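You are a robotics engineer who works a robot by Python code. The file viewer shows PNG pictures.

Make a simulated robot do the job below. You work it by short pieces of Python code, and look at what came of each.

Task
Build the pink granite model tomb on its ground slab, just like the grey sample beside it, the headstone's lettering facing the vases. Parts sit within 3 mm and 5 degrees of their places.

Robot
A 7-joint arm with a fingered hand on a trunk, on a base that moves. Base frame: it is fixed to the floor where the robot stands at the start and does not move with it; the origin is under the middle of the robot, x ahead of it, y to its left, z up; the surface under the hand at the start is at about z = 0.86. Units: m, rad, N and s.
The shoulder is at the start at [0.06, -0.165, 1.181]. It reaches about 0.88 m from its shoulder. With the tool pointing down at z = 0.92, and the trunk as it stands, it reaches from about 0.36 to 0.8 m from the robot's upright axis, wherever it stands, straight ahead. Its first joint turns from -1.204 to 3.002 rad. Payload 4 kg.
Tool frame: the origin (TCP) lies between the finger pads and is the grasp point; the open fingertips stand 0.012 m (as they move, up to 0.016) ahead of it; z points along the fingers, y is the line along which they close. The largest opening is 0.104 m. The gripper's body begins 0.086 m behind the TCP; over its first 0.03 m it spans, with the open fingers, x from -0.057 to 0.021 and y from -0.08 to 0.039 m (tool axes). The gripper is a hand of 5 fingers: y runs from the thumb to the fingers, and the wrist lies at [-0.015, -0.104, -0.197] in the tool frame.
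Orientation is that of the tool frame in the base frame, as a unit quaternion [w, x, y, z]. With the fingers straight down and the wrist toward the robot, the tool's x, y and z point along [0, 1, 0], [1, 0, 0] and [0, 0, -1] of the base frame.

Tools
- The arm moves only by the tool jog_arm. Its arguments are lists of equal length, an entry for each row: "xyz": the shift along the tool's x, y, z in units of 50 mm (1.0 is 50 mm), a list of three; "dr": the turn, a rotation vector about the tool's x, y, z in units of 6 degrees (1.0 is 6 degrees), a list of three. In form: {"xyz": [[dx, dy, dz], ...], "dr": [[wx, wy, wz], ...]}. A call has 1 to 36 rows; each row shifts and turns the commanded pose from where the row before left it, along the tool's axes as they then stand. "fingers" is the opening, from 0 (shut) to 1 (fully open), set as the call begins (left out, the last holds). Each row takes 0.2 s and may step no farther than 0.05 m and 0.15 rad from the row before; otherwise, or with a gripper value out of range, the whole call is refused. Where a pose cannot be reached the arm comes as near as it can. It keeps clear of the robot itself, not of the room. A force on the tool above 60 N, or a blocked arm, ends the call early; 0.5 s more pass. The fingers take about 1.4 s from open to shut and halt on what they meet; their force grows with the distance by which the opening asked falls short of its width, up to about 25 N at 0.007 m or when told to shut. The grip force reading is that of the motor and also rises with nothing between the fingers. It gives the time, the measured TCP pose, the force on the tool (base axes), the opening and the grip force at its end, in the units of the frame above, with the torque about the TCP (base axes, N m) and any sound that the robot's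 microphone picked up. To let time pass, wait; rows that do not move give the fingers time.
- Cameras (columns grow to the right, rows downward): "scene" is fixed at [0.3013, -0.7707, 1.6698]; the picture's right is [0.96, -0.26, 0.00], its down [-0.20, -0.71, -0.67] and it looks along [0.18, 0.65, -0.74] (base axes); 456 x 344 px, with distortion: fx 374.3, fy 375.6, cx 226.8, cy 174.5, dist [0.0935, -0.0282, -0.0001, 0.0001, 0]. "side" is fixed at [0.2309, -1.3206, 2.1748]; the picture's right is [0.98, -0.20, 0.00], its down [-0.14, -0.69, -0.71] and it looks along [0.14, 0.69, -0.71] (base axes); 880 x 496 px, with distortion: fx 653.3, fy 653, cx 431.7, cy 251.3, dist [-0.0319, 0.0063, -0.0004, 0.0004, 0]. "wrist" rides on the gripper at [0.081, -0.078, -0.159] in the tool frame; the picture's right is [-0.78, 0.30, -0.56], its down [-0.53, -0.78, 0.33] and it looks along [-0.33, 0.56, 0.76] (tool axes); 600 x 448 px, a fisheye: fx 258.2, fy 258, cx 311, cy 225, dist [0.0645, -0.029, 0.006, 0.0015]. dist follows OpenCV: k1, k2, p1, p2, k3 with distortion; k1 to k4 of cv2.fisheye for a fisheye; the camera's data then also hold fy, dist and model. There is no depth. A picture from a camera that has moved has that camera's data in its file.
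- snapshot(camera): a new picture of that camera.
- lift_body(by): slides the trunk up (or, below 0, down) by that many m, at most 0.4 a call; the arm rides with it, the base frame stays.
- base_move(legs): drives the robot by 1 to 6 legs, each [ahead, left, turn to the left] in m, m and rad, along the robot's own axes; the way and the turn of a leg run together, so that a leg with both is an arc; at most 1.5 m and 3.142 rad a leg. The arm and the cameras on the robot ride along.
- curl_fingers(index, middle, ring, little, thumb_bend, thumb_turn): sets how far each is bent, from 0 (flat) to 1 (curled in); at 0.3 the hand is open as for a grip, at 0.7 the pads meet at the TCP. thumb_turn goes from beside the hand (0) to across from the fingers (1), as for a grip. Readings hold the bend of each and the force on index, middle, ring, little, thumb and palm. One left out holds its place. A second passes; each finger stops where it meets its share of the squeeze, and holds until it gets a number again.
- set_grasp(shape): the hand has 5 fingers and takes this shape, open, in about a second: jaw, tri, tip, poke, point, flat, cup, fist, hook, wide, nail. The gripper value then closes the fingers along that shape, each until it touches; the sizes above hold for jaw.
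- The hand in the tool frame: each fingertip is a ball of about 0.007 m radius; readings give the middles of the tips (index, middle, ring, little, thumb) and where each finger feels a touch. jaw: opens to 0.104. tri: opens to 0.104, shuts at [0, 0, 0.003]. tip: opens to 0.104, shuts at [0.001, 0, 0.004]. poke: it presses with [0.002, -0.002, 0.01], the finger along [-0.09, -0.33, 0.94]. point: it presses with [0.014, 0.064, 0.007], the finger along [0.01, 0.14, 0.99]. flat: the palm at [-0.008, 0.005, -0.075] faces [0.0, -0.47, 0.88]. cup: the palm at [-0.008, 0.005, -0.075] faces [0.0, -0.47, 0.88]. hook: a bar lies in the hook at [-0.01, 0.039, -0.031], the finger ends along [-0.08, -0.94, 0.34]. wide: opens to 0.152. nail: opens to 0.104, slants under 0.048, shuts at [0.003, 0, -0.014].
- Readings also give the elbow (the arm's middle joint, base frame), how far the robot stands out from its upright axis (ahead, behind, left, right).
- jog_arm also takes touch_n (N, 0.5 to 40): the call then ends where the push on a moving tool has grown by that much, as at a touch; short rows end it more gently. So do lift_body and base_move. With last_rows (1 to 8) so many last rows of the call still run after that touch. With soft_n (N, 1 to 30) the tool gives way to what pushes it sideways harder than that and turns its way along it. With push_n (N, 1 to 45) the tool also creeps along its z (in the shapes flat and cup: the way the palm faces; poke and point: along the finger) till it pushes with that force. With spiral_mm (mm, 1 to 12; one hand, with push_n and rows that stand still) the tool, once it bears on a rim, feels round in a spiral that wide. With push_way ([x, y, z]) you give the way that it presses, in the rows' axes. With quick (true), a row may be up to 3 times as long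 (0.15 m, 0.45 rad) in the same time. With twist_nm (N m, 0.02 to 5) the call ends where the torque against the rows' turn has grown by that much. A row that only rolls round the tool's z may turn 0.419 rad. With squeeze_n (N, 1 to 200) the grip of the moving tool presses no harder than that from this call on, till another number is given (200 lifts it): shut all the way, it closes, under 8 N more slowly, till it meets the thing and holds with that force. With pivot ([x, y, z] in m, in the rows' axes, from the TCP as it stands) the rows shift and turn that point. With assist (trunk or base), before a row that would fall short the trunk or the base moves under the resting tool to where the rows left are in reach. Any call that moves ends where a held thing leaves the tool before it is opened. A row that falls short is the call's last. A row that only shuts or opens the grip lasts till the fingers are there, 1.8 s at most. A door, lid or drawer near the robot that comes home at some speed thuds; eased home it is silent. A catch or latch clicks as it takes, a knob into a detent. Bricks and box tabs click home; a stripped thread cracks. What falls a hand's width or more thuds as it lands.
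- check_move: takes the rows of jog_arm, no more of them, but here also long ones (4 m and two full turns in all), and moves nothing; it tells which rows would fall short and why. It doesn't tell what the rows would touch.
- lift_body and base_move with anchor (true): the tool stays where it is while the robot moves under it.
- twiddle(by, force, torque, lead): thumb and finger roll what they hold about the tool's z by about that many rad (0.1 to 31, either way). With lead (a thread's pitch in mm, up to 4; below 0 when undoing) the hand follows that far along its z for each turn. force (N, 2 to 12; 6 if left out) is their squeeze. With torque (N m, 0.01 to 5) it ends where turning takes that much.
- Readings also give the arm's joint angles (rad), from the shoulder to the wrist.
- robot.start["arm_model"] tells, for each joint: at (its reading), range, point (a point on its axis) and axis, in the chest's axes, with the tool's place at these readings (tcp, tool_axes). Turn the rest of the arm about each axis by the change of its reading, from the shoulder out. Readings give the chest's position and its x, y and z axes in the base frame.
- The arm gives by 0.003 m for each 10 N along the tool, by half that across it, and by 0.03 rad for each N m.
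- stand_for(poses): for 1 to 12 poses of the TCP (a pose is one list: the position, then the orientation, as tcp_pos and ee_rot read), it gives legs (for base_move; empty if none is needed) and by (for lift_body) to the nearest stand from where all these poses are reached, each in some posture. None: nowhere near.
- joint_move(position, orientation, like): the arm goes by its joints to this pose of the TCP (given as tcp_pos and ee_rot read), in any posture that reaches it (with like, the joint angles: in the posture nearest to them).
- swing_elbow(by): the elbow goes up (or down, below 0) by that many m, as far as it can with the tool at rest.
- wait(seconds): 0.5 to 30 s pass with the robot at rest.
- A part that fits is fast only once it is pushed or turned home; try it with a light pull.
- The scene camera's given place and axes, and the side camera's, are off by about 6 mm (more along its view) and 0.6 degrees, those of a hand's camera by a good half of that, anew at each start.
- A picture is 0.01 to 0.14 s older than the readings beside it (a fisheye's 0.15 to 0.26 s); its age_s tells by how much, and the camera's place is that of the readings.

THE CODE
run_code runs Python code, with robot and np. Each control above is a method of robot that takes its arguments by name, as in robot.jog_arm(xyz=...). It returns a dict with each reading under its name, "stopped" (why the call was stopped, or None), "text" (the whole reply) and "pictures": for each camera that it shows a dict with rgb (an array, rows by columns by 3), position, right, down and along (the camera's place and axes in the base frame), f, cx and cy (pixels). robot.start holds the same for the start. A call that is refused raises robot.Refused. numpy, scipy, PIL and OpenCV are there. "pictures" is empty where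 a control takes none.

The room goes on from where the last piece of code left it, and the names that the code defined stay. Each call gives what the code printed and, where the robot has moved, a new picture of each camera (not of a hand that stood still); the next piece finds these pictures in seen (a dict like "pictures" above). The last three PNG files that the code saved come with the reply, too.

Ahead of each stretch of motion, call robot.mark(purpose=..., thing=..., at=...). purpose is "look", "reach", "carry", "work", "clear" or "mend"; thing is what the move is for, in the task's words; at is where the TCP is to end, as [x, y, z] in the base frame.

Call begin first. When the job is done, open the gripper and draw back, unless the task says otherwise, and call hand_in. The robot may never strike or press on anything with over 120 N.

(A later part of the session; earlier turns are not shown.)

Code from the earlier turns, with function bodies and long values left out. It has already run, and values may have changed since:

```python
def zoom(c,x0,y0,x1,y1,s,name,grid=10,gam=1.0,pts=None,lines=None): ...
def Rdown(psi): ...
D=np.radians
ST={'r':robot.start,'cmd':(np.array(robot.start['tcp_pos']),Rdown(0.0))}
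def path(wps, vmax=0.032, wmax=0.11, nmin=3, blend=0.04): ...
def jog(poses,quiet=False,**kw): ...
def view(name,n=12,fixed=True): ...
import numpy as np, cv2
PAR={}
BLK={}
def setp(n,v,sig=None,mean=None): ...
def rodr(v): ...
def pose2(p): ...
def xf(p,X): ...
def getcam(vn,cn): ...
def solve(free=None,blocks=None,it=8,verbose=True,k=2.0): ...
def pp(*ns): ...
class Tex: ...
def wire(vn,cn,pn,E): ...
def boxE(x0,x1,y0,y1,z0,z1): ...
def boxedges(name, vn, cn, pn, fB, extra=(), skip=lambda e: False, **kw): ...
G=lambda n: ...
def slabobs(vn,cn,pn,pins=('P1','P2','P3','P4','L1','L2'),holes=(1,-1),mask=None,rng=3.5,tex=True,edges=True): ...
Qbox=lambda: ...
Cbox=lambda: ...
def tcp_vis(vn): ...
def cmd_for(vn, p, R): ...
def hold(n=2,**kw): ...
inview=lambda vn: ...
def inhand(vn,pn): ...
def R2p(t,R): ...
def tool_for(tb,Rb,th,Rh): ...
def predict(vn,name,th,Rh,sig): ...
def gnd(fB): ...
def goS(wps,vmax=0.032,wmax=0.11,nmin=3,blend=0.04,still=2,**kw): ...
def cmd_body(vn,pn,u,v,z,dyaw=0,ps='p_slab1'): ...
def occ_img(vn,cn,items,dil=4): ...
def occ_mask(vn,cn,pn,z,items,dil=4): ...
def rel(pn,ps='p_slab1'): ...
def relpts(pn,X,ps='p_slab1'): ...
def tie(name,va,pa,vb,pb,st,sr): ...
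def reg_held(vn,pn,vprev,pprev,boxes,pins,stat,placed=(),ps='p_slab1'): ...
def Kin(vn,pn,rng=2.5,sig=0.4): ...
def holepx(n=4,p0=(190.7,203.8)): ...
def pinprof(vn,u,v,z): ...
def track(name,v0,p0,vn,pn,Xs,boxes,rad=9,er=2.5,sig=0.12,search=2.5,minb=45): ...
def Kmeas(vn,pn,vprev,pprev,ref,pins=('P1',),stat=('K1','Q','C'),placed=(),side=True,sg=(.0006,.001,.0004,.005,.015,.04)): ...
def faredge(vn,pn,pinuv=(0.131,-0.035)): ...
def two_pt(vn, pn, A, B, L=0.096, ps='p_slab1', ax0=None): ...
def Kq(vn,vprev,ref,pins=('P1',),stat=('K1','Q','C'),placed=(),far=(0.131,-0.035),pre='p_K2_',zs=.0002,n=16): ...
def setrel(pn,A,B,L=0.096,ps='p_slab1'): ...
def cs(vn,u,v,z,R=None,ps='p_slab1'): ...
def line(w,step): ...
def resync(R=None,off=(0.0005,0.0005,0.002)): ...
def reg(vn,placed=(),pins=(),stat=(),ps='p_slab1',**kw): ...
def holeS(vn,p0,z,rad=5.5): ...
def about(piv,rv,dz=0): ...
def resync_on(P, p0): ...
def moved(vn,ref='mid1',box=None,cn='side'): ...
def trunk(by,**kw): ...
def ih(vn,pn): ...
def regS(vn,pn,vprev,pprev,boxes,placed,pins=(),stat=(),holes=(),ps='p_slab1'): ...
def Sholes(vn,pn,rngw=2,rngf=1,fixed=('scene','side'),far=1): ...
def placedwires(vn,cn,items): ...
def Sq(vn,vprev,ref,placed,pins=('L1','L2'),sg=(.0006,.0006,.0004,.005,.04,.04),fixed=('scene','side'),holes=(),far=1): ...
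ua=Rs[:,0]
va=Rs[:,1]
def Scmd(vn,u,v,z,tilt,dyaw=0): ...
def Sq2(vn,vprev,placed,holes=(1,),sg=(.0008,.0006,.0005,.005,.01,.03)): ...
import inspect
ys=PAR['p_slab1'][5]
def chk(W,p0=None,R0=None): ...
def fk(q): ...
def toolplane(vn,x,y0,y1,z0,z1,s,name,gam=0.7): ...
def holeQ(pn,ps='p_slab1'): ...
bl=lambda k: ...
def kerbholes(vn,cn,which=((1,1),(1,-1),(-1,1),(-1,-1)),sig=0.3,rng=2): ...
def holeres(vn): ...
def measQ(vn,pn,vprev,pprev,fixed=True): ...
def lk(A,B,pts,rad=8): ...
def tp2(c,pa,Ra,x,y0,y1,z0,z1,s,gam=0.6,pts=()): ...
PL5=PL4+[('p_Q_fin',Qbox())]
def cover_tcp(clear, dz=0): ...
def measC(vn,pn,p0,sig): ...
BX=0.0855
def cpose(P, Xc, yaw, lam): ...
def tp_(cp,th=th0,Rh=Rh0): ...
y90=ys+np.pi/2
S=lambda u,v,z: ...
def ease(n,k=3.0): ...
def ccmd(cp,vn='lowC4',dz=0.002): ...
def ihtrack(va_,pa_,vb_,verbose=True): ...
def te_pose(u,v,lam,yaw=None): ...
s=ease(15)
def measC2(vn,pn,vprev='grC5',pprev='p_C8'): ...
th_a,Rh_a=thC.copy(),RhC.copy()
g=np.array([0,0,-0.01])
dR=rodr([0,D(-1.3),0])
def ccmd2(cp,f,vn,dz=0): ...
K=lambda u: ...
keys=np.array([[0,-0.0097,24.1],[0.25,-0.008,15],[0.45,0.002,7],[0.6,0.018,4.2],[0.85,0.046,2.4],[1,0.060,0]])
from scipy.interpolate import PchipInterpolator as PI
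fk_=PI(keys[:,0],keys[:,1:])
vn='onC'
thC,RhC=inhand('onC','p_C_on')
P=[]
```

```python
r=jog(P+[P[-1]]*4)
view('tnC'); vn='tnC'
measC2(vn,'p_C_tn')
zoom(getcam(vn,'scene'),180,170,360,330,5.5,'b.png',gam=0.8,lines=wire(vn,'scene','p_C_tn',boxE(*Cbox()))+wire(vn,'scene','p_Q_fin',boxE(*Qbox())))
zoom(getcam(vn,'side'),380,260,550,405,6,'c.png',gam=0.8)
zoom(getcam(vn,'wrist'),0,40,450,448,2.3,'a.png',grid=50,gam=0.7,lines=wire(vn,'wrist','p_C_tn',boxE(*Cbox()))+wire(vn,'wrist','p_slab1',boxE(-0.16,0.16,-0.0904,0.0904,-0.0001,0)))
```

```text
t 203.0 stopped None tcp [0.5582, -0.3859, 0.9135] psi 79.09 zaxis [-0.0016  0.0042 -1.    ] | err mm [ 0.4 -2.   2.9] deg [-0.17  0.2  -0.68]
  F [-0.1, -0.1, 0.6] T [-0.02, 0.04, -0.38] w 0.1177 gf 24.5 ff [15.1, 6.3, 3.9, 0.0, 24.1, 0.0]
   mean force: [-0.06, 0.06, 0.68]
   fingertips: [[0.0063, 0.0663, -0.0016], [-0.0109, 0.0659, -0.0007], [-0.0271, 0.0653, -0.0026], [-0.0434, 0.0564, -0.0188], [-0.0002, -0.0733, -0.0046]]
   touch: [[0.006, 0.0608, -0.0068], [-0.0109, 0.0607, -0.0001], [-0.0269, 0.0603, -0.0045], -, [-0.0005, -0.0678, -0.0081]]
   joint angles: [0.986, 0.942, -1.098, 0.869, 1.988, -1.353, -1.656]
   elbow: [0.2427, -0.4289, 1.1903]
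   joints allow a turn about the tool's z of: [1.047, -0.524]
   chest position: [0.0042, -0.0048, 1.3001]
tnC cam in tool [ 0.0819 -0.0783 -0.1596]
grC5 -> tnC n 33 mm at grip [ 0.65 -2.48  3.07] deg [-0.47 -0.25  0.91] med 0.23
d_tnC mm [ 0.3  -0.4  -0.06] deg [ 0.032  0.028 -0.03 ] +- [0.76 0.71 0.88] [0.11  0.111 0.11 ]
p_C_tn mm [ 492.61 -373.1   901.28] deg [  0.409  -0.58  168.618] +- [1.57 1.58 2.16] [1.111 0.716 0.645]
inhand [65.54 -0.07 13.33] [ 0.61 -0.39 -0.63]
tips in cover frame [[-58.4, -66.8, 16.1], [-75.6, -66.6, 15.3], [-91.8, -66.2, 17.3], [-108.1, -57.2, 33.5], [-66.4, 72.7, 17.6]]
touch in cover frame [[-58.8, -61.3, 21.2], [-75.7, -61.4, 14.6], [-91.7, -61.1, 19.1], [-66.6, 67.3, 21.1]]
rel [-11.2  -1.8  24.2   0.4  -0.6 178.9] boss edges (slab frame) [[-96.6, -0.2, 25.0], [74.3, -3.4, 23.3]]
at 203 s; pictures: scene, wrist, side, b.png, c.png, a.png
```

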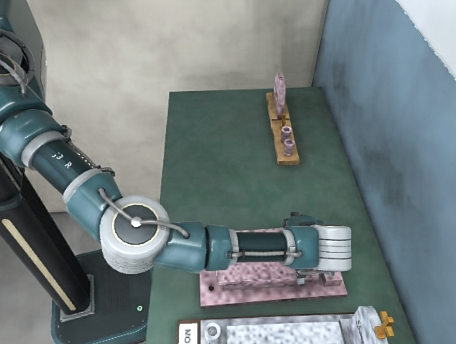

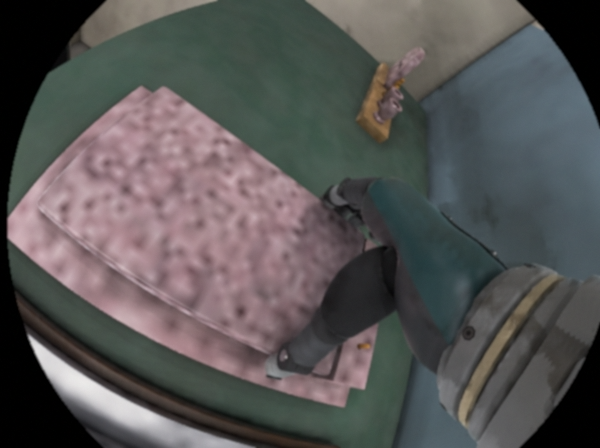

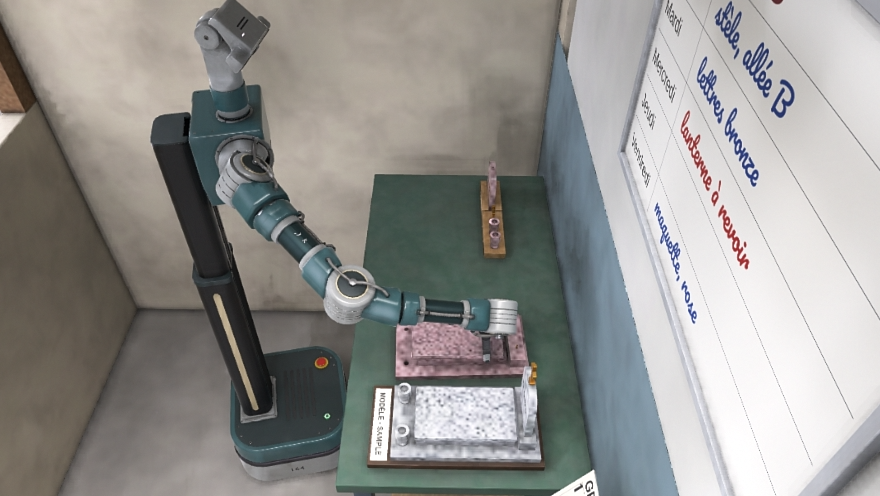

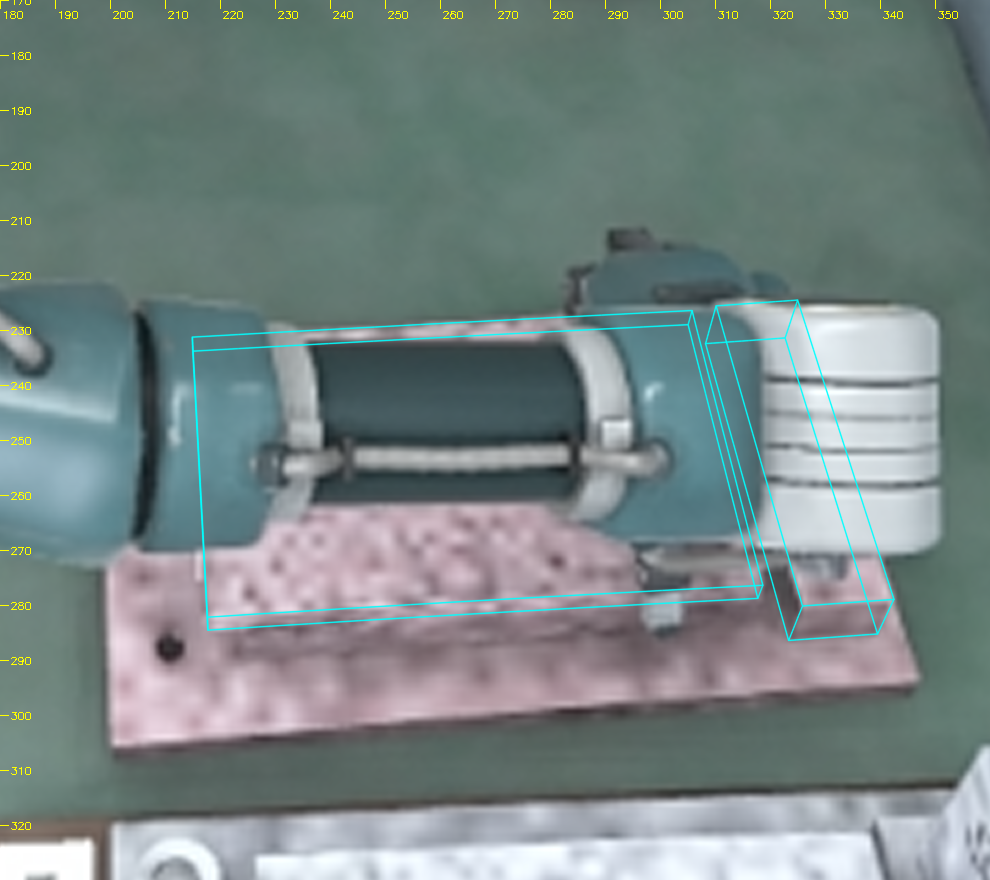

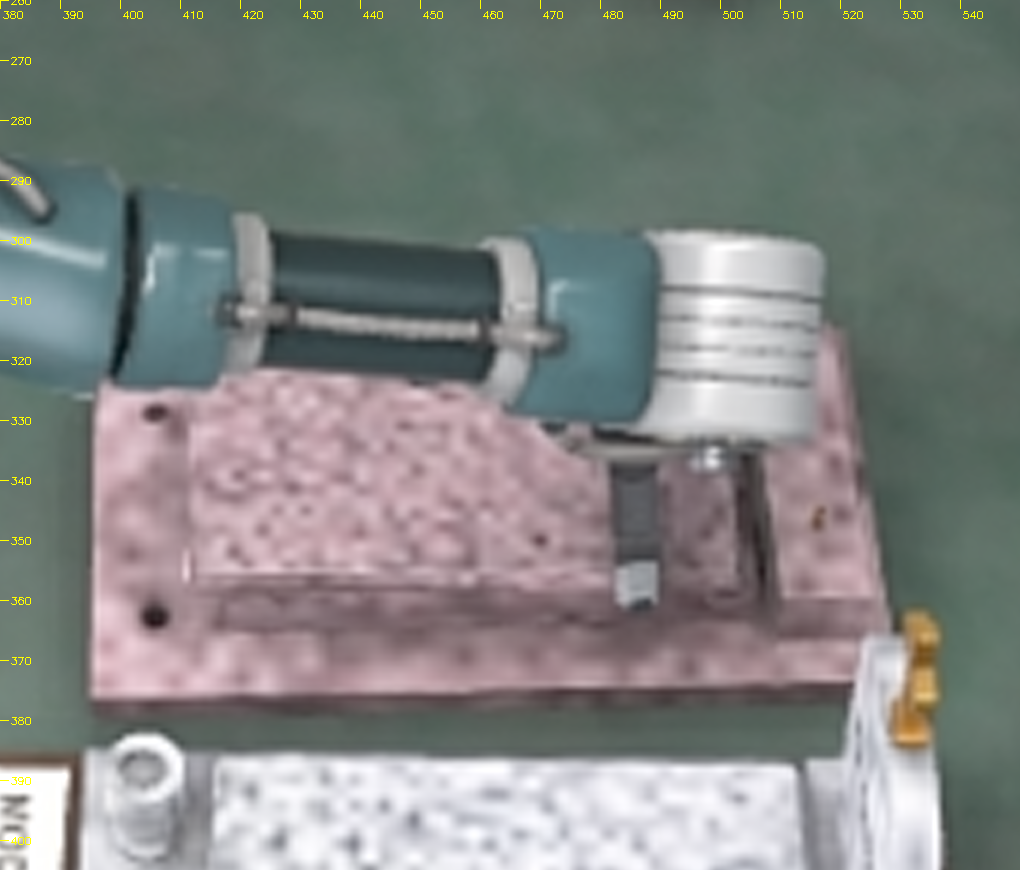

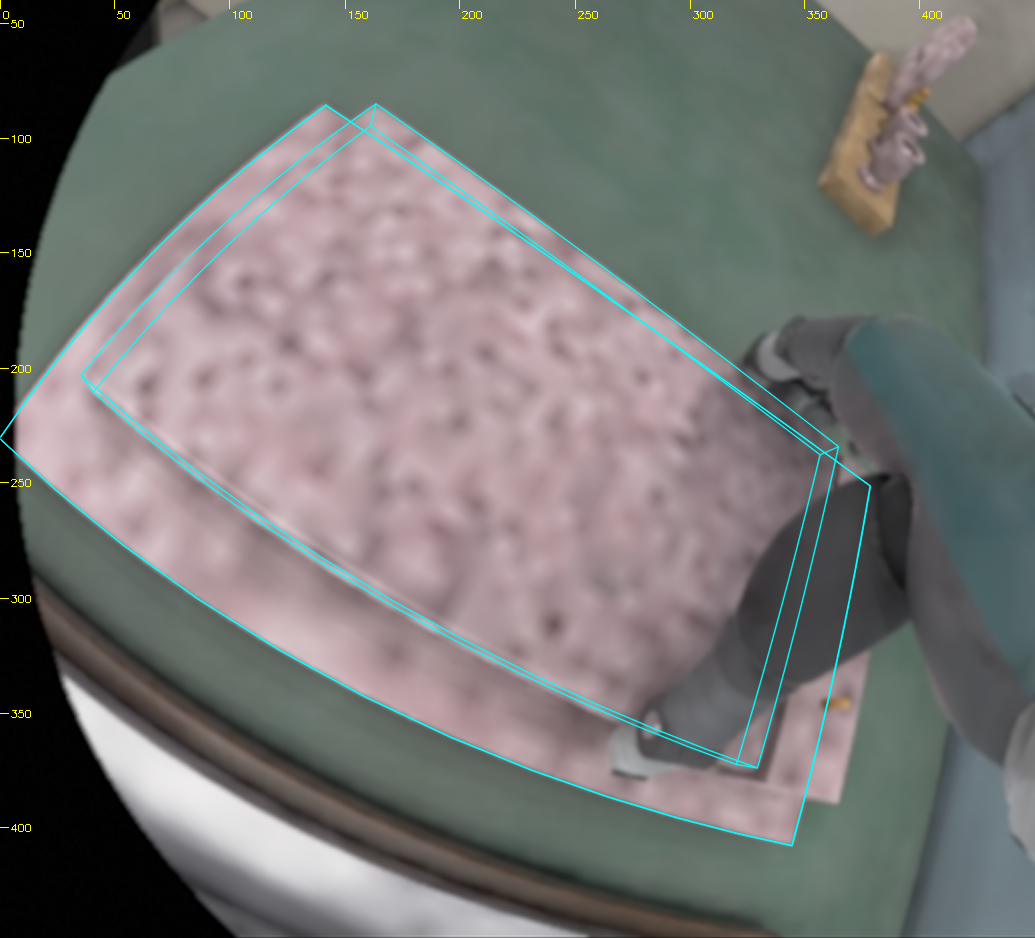

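```python
def regC(vn,pn,verbose=True):
    for k in [k for k in BLK if inview(vn)(k)]: BLK.pop(k)
    th,Rh=ihtrack('grC5','p_C8',vn); getcam(vn,'wrist')
    for itr in range(3):
        predict(vn,pn,th,Rh,[.01,.01,.01,.1,.1,.1])
        mk=occ_mask(vn,'wrist','p_slab1',0,[(pn,Cbox())]+PL5,5)
        o=slabobs(vn,'wrist','p_slab1',pins=(),mask=mk,holes=())
        o2=boxedges('Q',vn,'wrist','p_Q_fin',Qbox,['g_Q'],rng=3,step=0.005)
        solve(free=['d_'+vn],blocks=inview(vn),verbose=False)
    predict(vn,pn,th,Rh,[.01,.01,.01,.1,.1,.1]); print(o,o2); pp('d_'+vn); ih(vn,pn)
    print('rel',(rel(pn)*[1000,1000,1000,57.3,57.3,57.3]).round(1),'boss edges (slab frame)',(relpts(pn,np.array([[BX,0,0],[-BX,0,0]]))*1000).round(1).tolist())
regC('tnC','p_C_tn')
print([k for k in BLK if inview('tnC')(k)])
zoom(getcam(vn,'wrist'),0,40,450,448,2.3,'a.png',grid=50,gam=0.7,lines=wire(vn,'wrist','p_C_tn',boxE(*Cbox()))+wire(vn,'wrist','p_slab1',boxE(-0.16,0.16,-0.0904,0.0904,-0.0001,0))+wire(vn,'wrist','p_Q_fin',boxE(*Qbox())))
zoom(getcam(vn,'side'),385,305,535,385,7,'c.png',gam=0.8,lines=wire(vn,'side','p_C_tn',boxE(*Cbox())))
```

```text
grC5 -> tnC n 33 mm at grip [ 0.65 -2.48  3.07] deg [-0.47 -0.25  0.91] med 0.23
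(10, 47, 0) 15
d_tnC mm [-0.01  0.03  0.29] deg [-0.021  0.118  0.016] +- [0.3  0.26 0.14] [0.058 0.067 0.04 ]
inhand [65.64 -0.91 12.56] [ 1.08  0.11 -0.48]
rel [-10.9  -2.8  24.4   0.2  -0.  178.4] boss edges (slab frame) [[-96.3, -0.3, 24.4], [74.6, -5.3, 24.3]]
['tex_slab_tnC_wrist', 'edge_slaby0z1_tnC_wrist', 'edge_slaby1z1_tnC_wrist', 'edge_slabx0z1_tnC_wrist', 'edge_slabx1z1_tnC_wrist', 'edge_Qy0z1_tnC_wrist', 'edge_Qx1z1_tnC_wrist', 'edge_Qx0y0_tnC_wrist']
at 203 s; pictures: a.png, c.png
```

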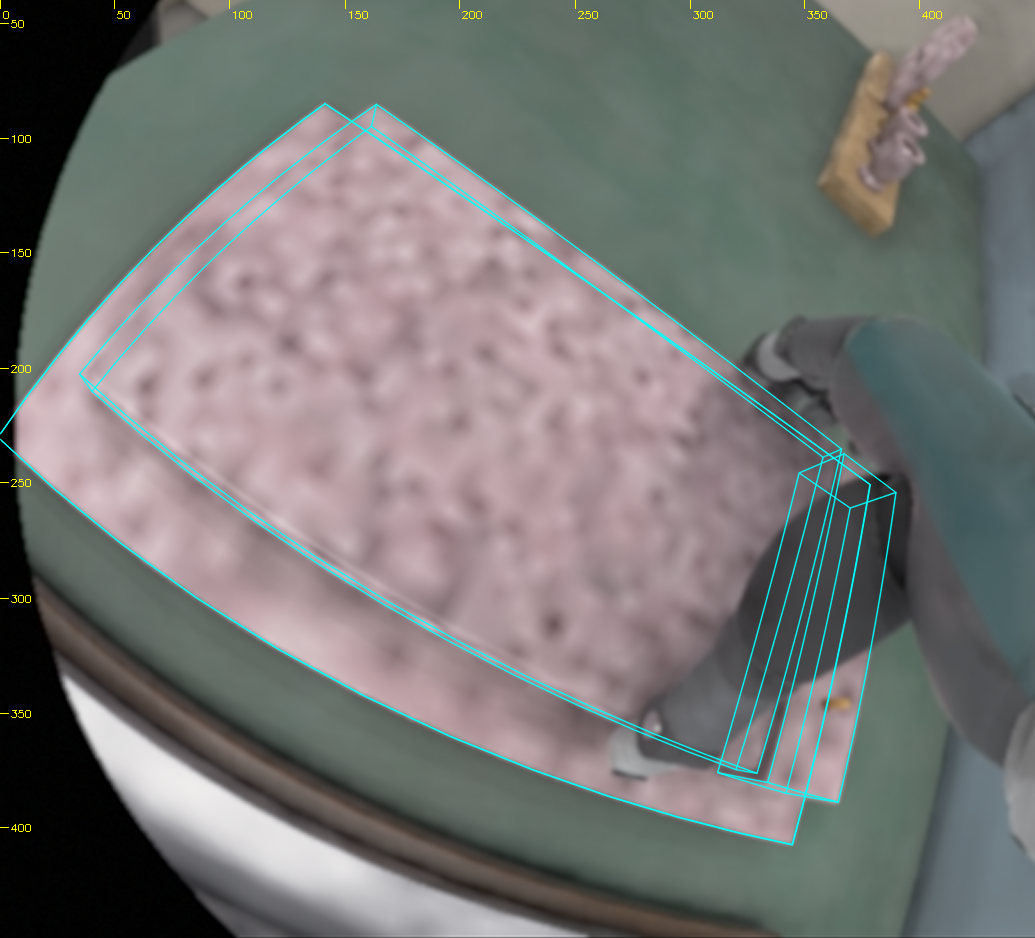

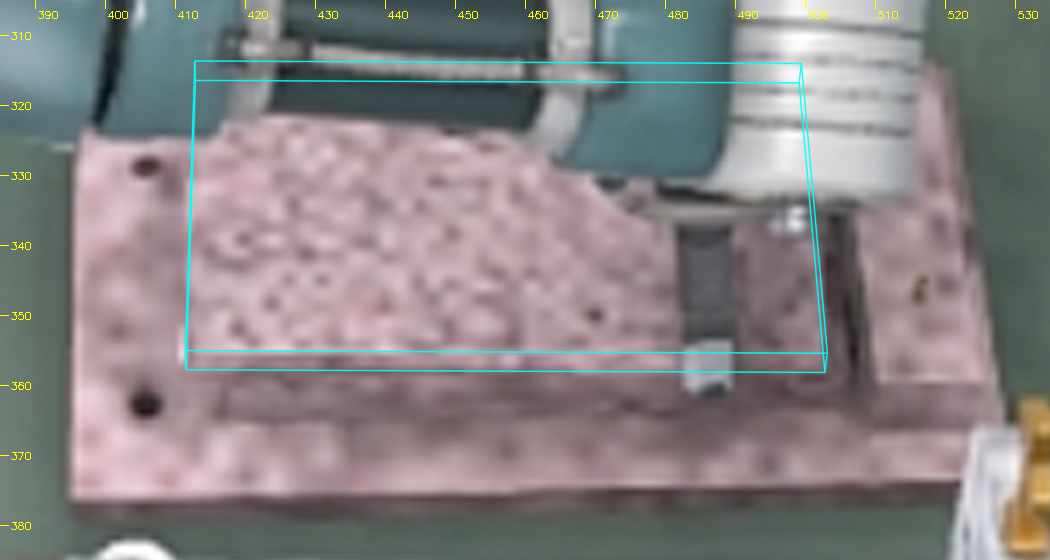

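```python
thC,RhC=inhand('tnC','p_C_tn'); q=rel('p_C_tn'); yaw0=PAR['p_C_tn'][5]
piv=[0.0762,0,0]; P0=xf(PAR['p_C_tn'],piv); P1=S(-0.087,0,0.0243)
P=[]
for a,lam in ((0.25,0),(0.6,0),(0.9,0),(1,0),(1,-0.4),(1,-1.1),(1,-1.8),(1,-2.3),(1,-2.5)):
    P.append(ccmd(cpose(P0+(P1-P0)*a,piv,yaw0+(ys+np.pi-yaw0)*a,D(lam)),'tnC',0.0005*a))
print([((p[0]-ST['cmd'][0])*1000).round(1).tolist() for p in P])
r=jog(P+[P[-1]]*3)
view('inC'); regC('inC','p_C_in'); vn='inC'
zoom(getcam(vn,'side'),385,305,535,385,7,'c.png',gam=0.8,lines=wire(vn,'side','p_C_in',boxE(*Cbox())))
```

```text
[[0.2, 1.1, 0.1], [0.5, 2.7, 0.3], [0.8, 4.1, 0.4], [0.8, 4.6, 0.4], [0.9, 4.6, -0.5], [1.1, 4.5, -2.3], [1.2, 4.5, -4.0], [1.2, 4.5, -5.3], [1.2, 4.5, -5.8]]
t 205.5 stopped None tcp [0.5601, -0.3813, 0.9067] psi 80.93 zaxis [-0.0332  0.0107 -0.9994] | err mm [ 1.  -1.9  1.9] deg [-0.5  -0.4  -0.47]
  F [-1.5, -1.0, -0.5] T [-0.07, 0.02, -0.31] w 0.1171 gf 25.1 ff [14.2, 6.4, 3.5, 0.0, 24.6, 0.0]
   mean force: [-2.19, -1.16, -1.6]
   fingertips: [[0.0071, 0.0655, -0.0008], [-0.0099, 0.0643, 0.0004], [-0.0271, 0.0653, -0.0026], [-0.0434, 0.0564, -0.0188], [-0.0002, -0.0733, -0.0046]]
   touch: [[0.0072, 0.0608, -0.0072], [-0.0093, 0.0614, 0.0001], [-0.0262, 0.061, -0.0048], -, [0.0002, -0.0676, -0.007]]
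   joint angles: [1.009, 0.887, -1.105, 0.784, 1.974, -1.408, -1.689]
   elbow: [0.259, -0.4195, 1.1812]
   joints allow a turn about the tool's z of: [4.363, -0.349]
   chest position: [0.004, -0.0052, 1.3002]
inC cam in tool [ 0.0828 -0.0778 -0.1607]
grC5 -> inC n 32 mm at grip [ 0.85 -2.57  3.64] deg [-0.57  0.55  0.5 ] med 0.2
(8, 46, 0) 18
d_inC mm [-0.21  0.93  0.47] deg [-0.03   0.118 -0.126] +- [0.3  0.28 0.13] [0.06  0.065 0.047]
inhand [66.12 -1.45 12.23] [ 0.67 -0.69 -0.39]
rel [-1.080e+01 -8.000e-01  2.060e+01  1.000e-01 -2.600e+00 -1.794e+02] boss edges (slab frame) [[-96.2, -1.7, 24.5], [74.6, 0.1, 16.7]]
at 206 s; pictures: scene, wrist, side, c.png
```

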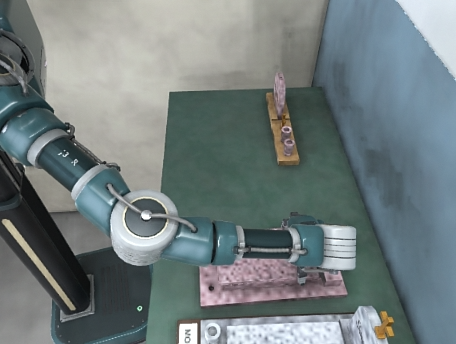

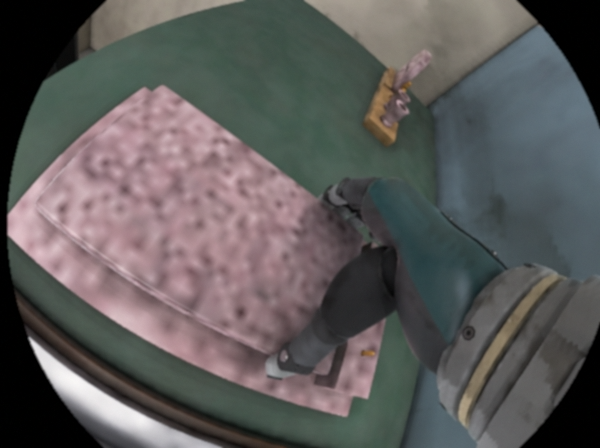

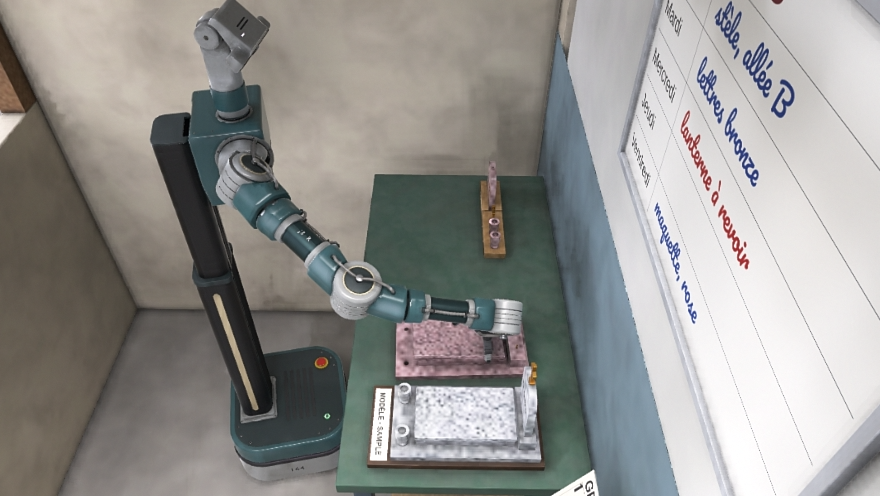

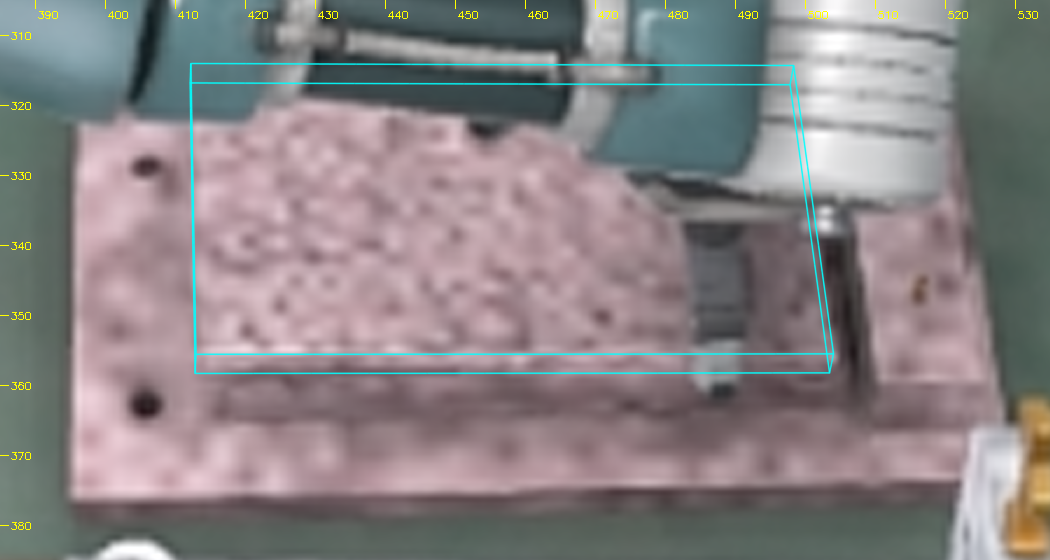

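```python
p0,R0=ST['cmd']; st=ST['cmd']; ZOFF=0
L=xf(PAR['p_C_in'],[-BX,0,0]); pa,Ra=tcp_vis('inC'); off=pa-L
P=[]
for a,du in ((0.35,0.001),(0.7,0.003),(1,0.0055),(1,0.008),(1,0.010),(1,0.0115)):
    dR=rodr([0,0,D(-1.6)*a]); P.append((p0+dR@off-off+ua*du,dR@R0))
r=jog(P+[P[-1]]*4)
view('inC2'); regC('inC2','p_C_in2'); vn='inC2'
zoom(getcam(vn,'side'),385,305,535,385,7,'c.png',gam=0.8,lines=wire(vn,'side','p_C_in2',boxE(*Cbox())))
```

```text
t 207.8 stopped None tcp [0.5682, -0.382, 0.907] psi 80.01 zaxis [-0.041   0.0136 -0.9991] | err mm [-2.3 -1.1  2.2] deg [-0.36  0.07  0.21]
  F [-5.3, -2.0, 1.0] T [-0.01, 0.0, 0.16] w 0.1166 gf 25.4 ff [14.0, 6.3, 3.7, 0.1, 26.2, 0.0]
   mean force: [-5.46, -2.13, 1.12]
   fingertips: [[0.0071, 0.0655, -0.0008], [-0.0099, 0.0643, 0.0004], [-0.0271, 0.0653, -0.0026], [-0.0434, 0.0564, -0.0188], [-0.0002, -0.0733, -0.0046]]
   touch: [[0.0082, 0.0603, -0.0063], [-0.0099, 0.0615, 0.0003], [-0.0265, 0.0618, -0.0053], -, [-0.0001, -0.0662, -0.008]]
   joint angles: [1.037, 0.838, -1.107, 0.693, 1.96, -1.431, -1.709]
   elbow: [0.2693, -0.4058, 1.1872]
   joints allow a turn about the tool's z of: [4.014, -0.175]
   chest position: [0.0021, -0.0047, 1.299]
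inC2 cam in tool [ 0.0805 -0.0791 -0.1582]
grC5 -> inC2 n 32 mm at grip [ 1.65 -2.92  3.59] deg [-0.37 -0.05  0.24] med 0.25
(8, 44, 0) 14
d_inC2 mm [ 1.48 -0.29 -0.73] deg [ 0.048 -0.051  0.064] +- [0.33 0.27 0.16] [0.061 0.075 0.043]
inhand [66.73 -2.16 12.85] [ 0.42 -0.09 -0.59]
rel [  -1.6   -0.3   20.5    0.3   -2.6 -179.9] boss edges (slab frame) [[-87.0, -0.4, 24.4], [83.8, -0.2, 16.6]]
at 208 s; pictures: scene, wrist, side, c.png
```

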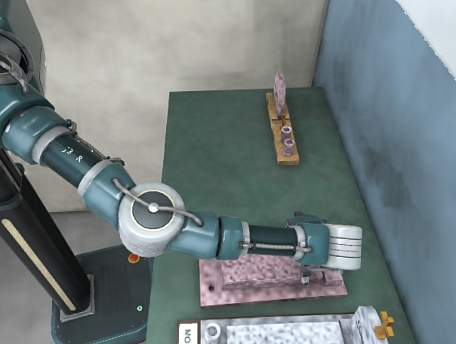

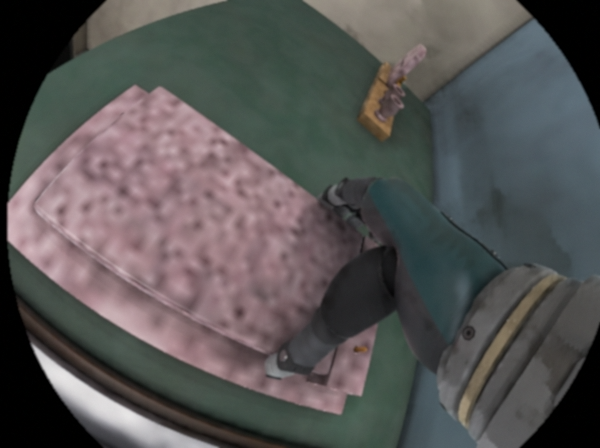

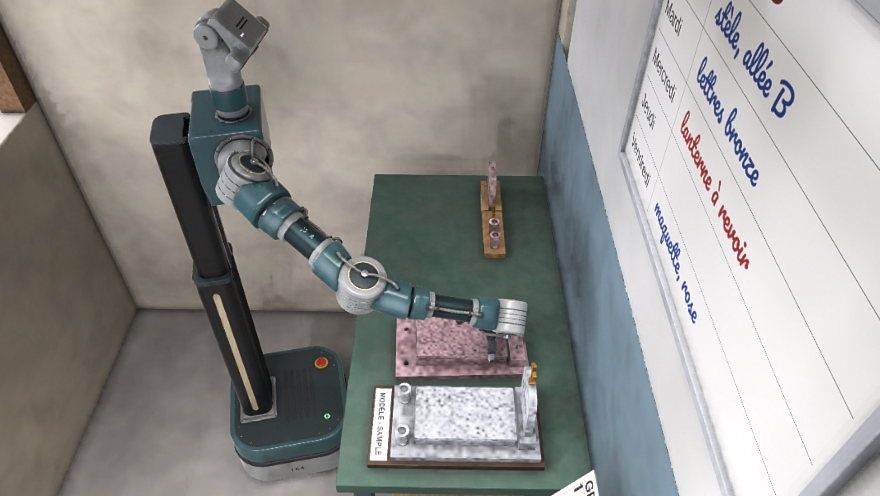

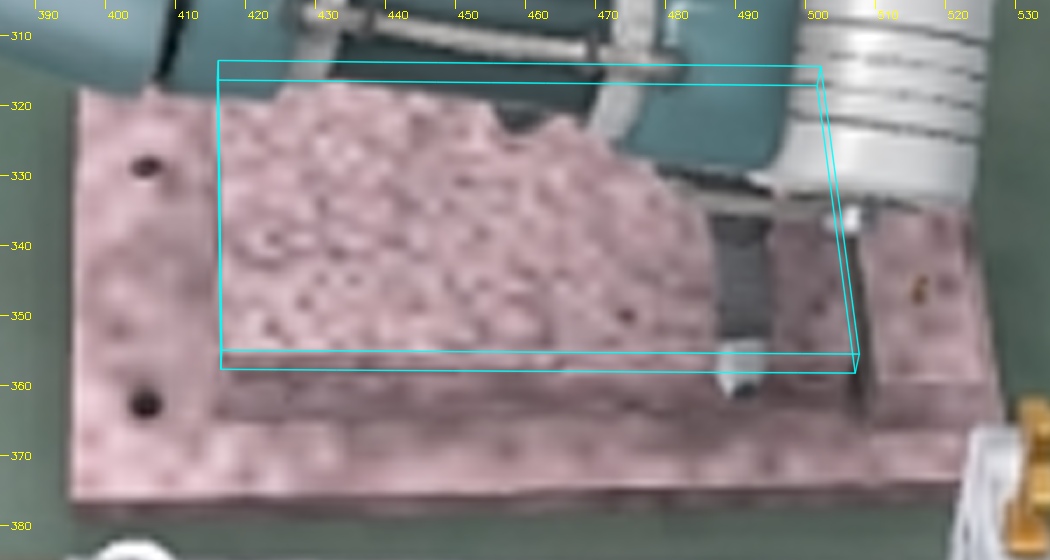

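```python
p0,R0=ST['cmd']
P=[(p0+ua*du+va*0.0002,R0) for du in (0.001,0.0021)]
r=jog(P+[P[-1]]*4)
view('inC3'); vn='inC3'
try: regC('inC3','p_C_in3')
except Exception as e: print('ERR',e)
zoom(getcam(vn,'side'),385,305,535,385,7,'c.png',gam=0.8,lines=wire(vn,'side','p_C_in3',boxE(*Cbox())))
```

```text
t 209.3 stopped None tcp [0.5731, -0.3819, 0.9059] psi 80.13 zaxis [-0.0393  0.0094 -0.9992] | err mm [ 0.5 -0.8  1.1] deg [-0.6  -0.03  0.33]
  F [-3.8, -2.2, 0.3] T [-0.13, -0.01, 0.2] w 0.1166 gf 24.8 ff [13.6, 6.1, 3.2, 0.0, 25.5, 0.0]
   mean force: [-4.85, -2.02, 0.44]
   fingertips: [[0.0071, 0.0655, -0.0008], [-0.0099, 0.0643, 0.0004], [-0.0271, 0.0653, -0.0026], [-0.0434, 0.0564, -0.0188], [0.0011, -0.0734, -0.0048]]
   touch: [[0.0084, 0.0605, -0.007], [-0.01, 0.06, -0.0006], [-0.0278, 0.0607, -0.0048], -, [0.0009, -0.0677, -0.0062]]
   joint angles: [1.045, 0.822, -1.107, 0.663, 1.953, -1.436, -1.719]
   elbow: [0.2766, -0.4029, 1.182]
   joints allow a turn about the tool's z of: [4.014, -0.175]
   chest position: [0.0026, -0.0047, 1.299]
inC3 cam in tool [ 0.0795 -0.0755 -0.1602]
grC5 -> inC3 n 25 mm at grip [ 1.51 -3.38  3.71] deg [ 0.49 -3.11  0.63] med 0.36
(14, 45, 0) 13
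d_inC3 mm [-2.26  1.35 -2.15] deg [ 0.134 -0.336 -0.062] +- [0.28 0.22 0.15] [0.049 0.069 0.029]
inhand [65.45 -2.48 16.44] [ 0.78  2.98 -1.41]
rel [  2.4  -0.4  15.7   1.6   0.4 179.8] boss edges (slab frame) [[-83.1, 0.0, 15.0], [87.9, -0.8, 16.3]]
at 214 s; pictures: scene, wrist, side, c.png
```

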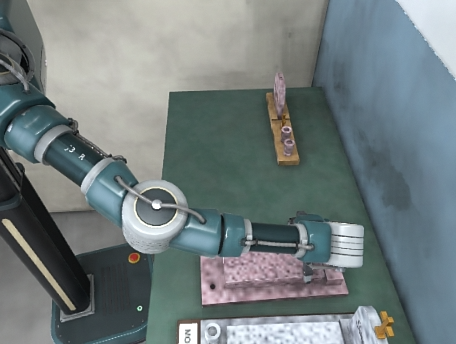

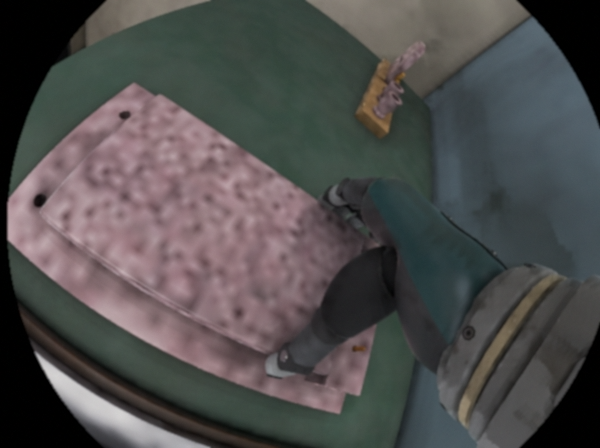

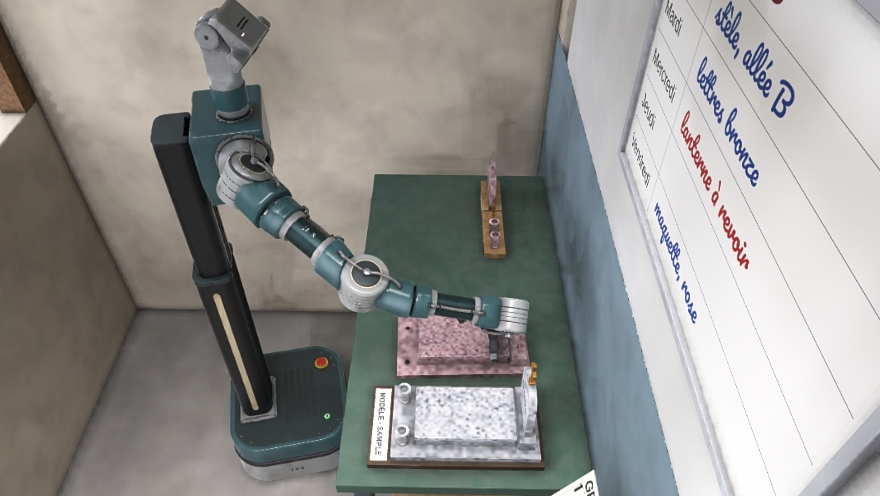

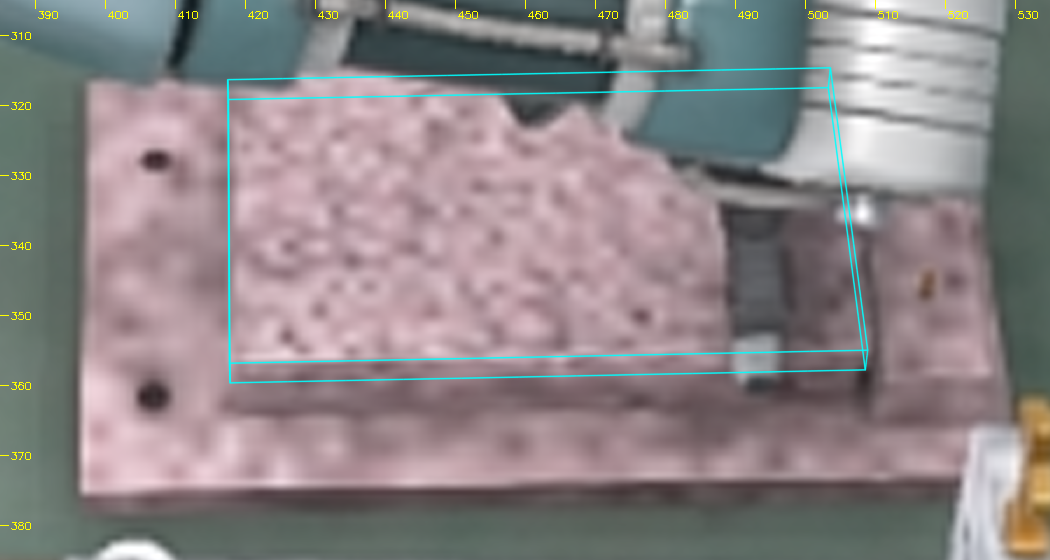

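```python
p0,R0=ST['cmd']
robot.mark(purpose='clear',thing='cover slab',at=list(p0+[-0.01,0.01,0.07]))
P=[ST['cmd']]*2+path([(p0+[0,0,0.025],R0),(p0+[-0.012,0.015,0.07],Rdown(D(72)))],vmax=0.025,blend=0.02)
r=jog(P+[P[-1]]*2,fingers=1.0)
view('offC'); vn='offC'
zoom(getcam(vn,'wrist'),0,40,450,448,2.3,'a.png',grid=50,gam=0.7,lines=wire(vn,'wrist','p_slab1',boxE(-0.16,0.16,-0.0904,0.0904,-0.0001,0))+wire(vn,'wrist','p_Q_fin',boxE(*Qbox())))
zoom(getcam(vn,'side'),385,305,535,385,7,'c.png',gam=0.8,lines=wire(vn,'side','p_slab1',boxE(-0.16,0.16,-0.0904,0.0904,-0.0001,0)))
```

```text
t 217.7 stopped None tcp [0.5595, -0.3657, 0.9741] psi 71.94 zaxis [-0.0023 -0.0017 -1.    ] | err mm [-1.1  0.4 -0.7] deg [-0.1   0.13 -0.06]
  F [-1.1, 0.6, -0.6] T [0.01, 0.02, -0.04] w 0.1518 gf 0.1 ff [0.0, 0.0, 0.1, 0.0, 0.0, 0.0]
   mean force: [0.42, 0.59, 0.05]
   fingertips: [[0.0059, 0.0832, -0.0151], [-0.0115, 0.0828, -0.0129], [-0.0274, 0.0834, -0.0173], [-0.0458, 0.0785, -0.038], [-0.0002, -0.0842, -0.0152]]
   joint angles: [1.007, 1.051, -1.047, 1.127, 1.946, -1.295, -1.36]
   elbow: [0.2195, -0.4518, 1.2085]
   joints allow a turn about the tool's z of: [4.014, -1.571]
   chest position: [0.0038, -0.005, 1.2998]
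offC cam in tool [ 0.0811 -0.0771 -0.1598]
at 218 s; pictures: scene, wrist, side, a.png, c.png
```

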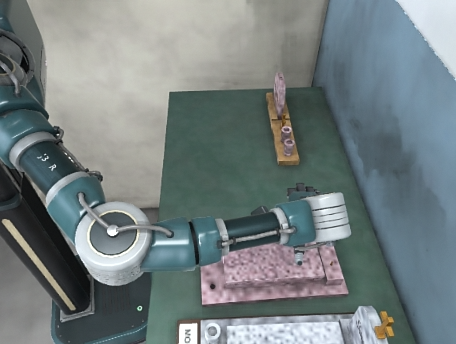

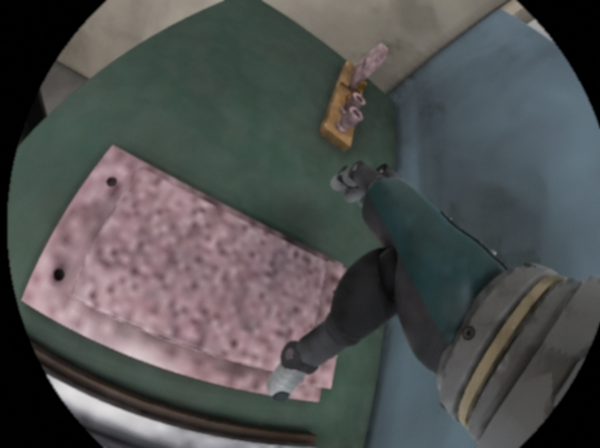

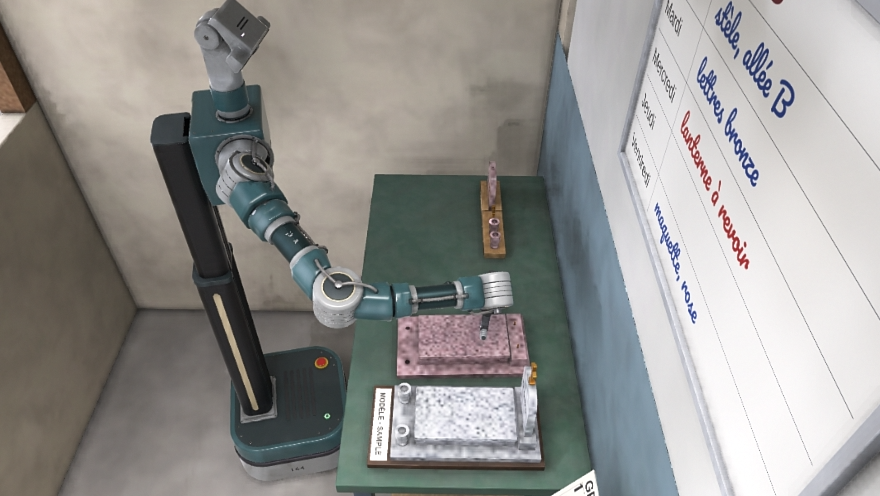

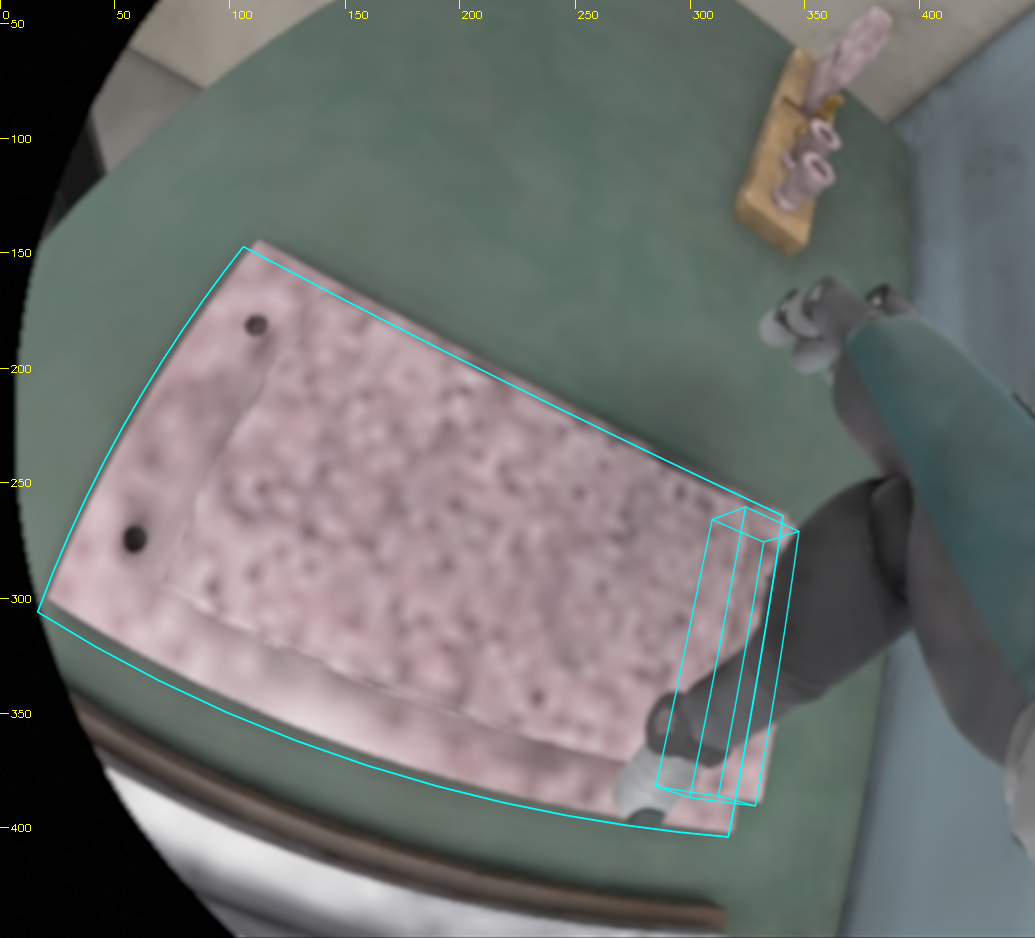

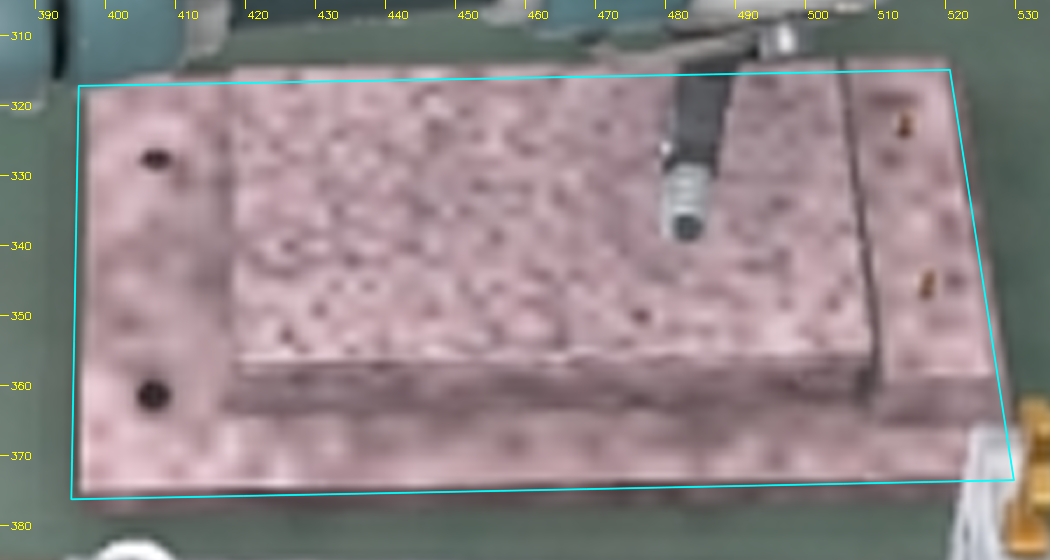

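```python
OLD=PAR['p_slab1'].copy(); RELS={n:rel(n) for n in ['p_K1_fin','p_K2_fin','p_S1_fin','p_S2_fin','p_Q_fin']}
RELS['p_C_fin']=np.array([0,0,0.0155,0,0,np.pi])
def upd():
    ts,Rs=pose2(PAR['p_slab1'])
    for n,q in RELS.items():
        t,R=pose2(q); setp(n,R2p(ts+Rs@t,Rs@R),[.003,.003,.003,.02,.02,.03])
setp('p_slab1',OLD+[0.003,0.003,0,0,0,D(-0.4)],[.005,.005,.0001,.0005,.0005,.03]); upd()
PL6=PL5+[('p_C_fin',Cbox())]
vn='offC'
for it in range(3):
    for cn in('wrist','scene','side'):
        mk=occ_mask(vn,cn,'p_slab1',0,PL6,4)
        print(slabobs(vn,cn,'p_slab1',pins=(),mask=mk,rng=4 if cn=='wrist' else 2.5),end=' ')
    solve(free=['d_'+vn,'p_slab1'],blocks=inview(vn),verbose=False); upd(); print()
pp('p_slab1'); pp('d_'+vn); print((PAR['p_slab1']-OLD)*[1000,1000,1000,57.3,57.3,57.3])
ys=PAR['p_slab1'][5]; ts,Rs=pose2(PAR['p_slab1']); ua,va=Rs[:,0],Rs[:,1]; y90=ys+np.pi/2
TC=Tex('C',0.100,0.056,G('C')[3]); 
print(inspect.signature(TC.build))
try:
    TC.build([('lowC4','wrist','p_C7')]); print('built')
except Exception as e: print('ERR',repr(e))
```

```text
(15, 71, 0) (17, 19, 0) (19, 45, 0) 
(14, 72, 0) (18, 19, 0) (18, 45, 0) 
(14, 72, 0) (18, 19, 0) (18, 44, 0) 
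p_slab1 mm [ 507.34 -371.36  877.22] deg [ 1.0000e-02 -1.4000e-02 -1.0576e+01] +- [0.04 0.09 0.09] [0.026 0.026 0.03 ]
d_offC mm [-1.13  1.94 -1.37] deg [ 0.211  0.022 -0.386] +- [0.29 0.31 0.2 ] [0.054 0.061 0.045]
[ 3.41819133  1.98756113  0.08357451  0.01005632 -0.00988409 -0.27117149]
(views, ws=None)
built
at 218 s; pictures: none, as the robot has not moved
```

```python
setp('p_C_m',PAR['p_C_fin'].copy(),[.005,.005,.005,.03,.03,.03])
for it in range(3):
    print([TC.match(vn,cn,'p_C_m',search=0.004) for cn in('wrist','scene','side')])
    solve(free=['p_C_m'],blocks=lambda k:inview(vn)(k) and k.startswith('tex_C'),verbose=False)
pp('p_C_m'); print((rel('p_C_m')*[1000,1000,1000,57.3,57.3,57.3]).round(2))
print((relpts('p_C_m',np.array([[a*0.108,b*0.063,G('C')[3]] for a in(1,-1) for b in(1,-1)]))*1000).round(1))
zoom(getcam(vn,'side'),370,295,550,475,5.6,'c.png',gam=0.9)
zoom(getcam(vn,'scene'),170,200,400,344,4.5,'b.png',gam=0.9)
```

```text
[45, 22, 40]
[45, 21, 40]
[45, 21, 40]
p_C_m mm [ 508.69 -371.35  892.32] deg [-1.52000e-01  3.90000e-02  1.69287e+02] +- [0.02 0.03 0.05] [0.055 0.047 0.02 ]
[ 1.3300e+00  2.6000e-01  1.5100e+01 -1.4000e-01  2.0000e-02  1.7988e+02]
[[-106.8  -62.5   35.7]
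 [-106.5   63.5   36. ]
 [ 109.2  -63.    35.8]
 [ 109.5   63.    36.1]]
at 218 s; pictures: c.png, b.png
```

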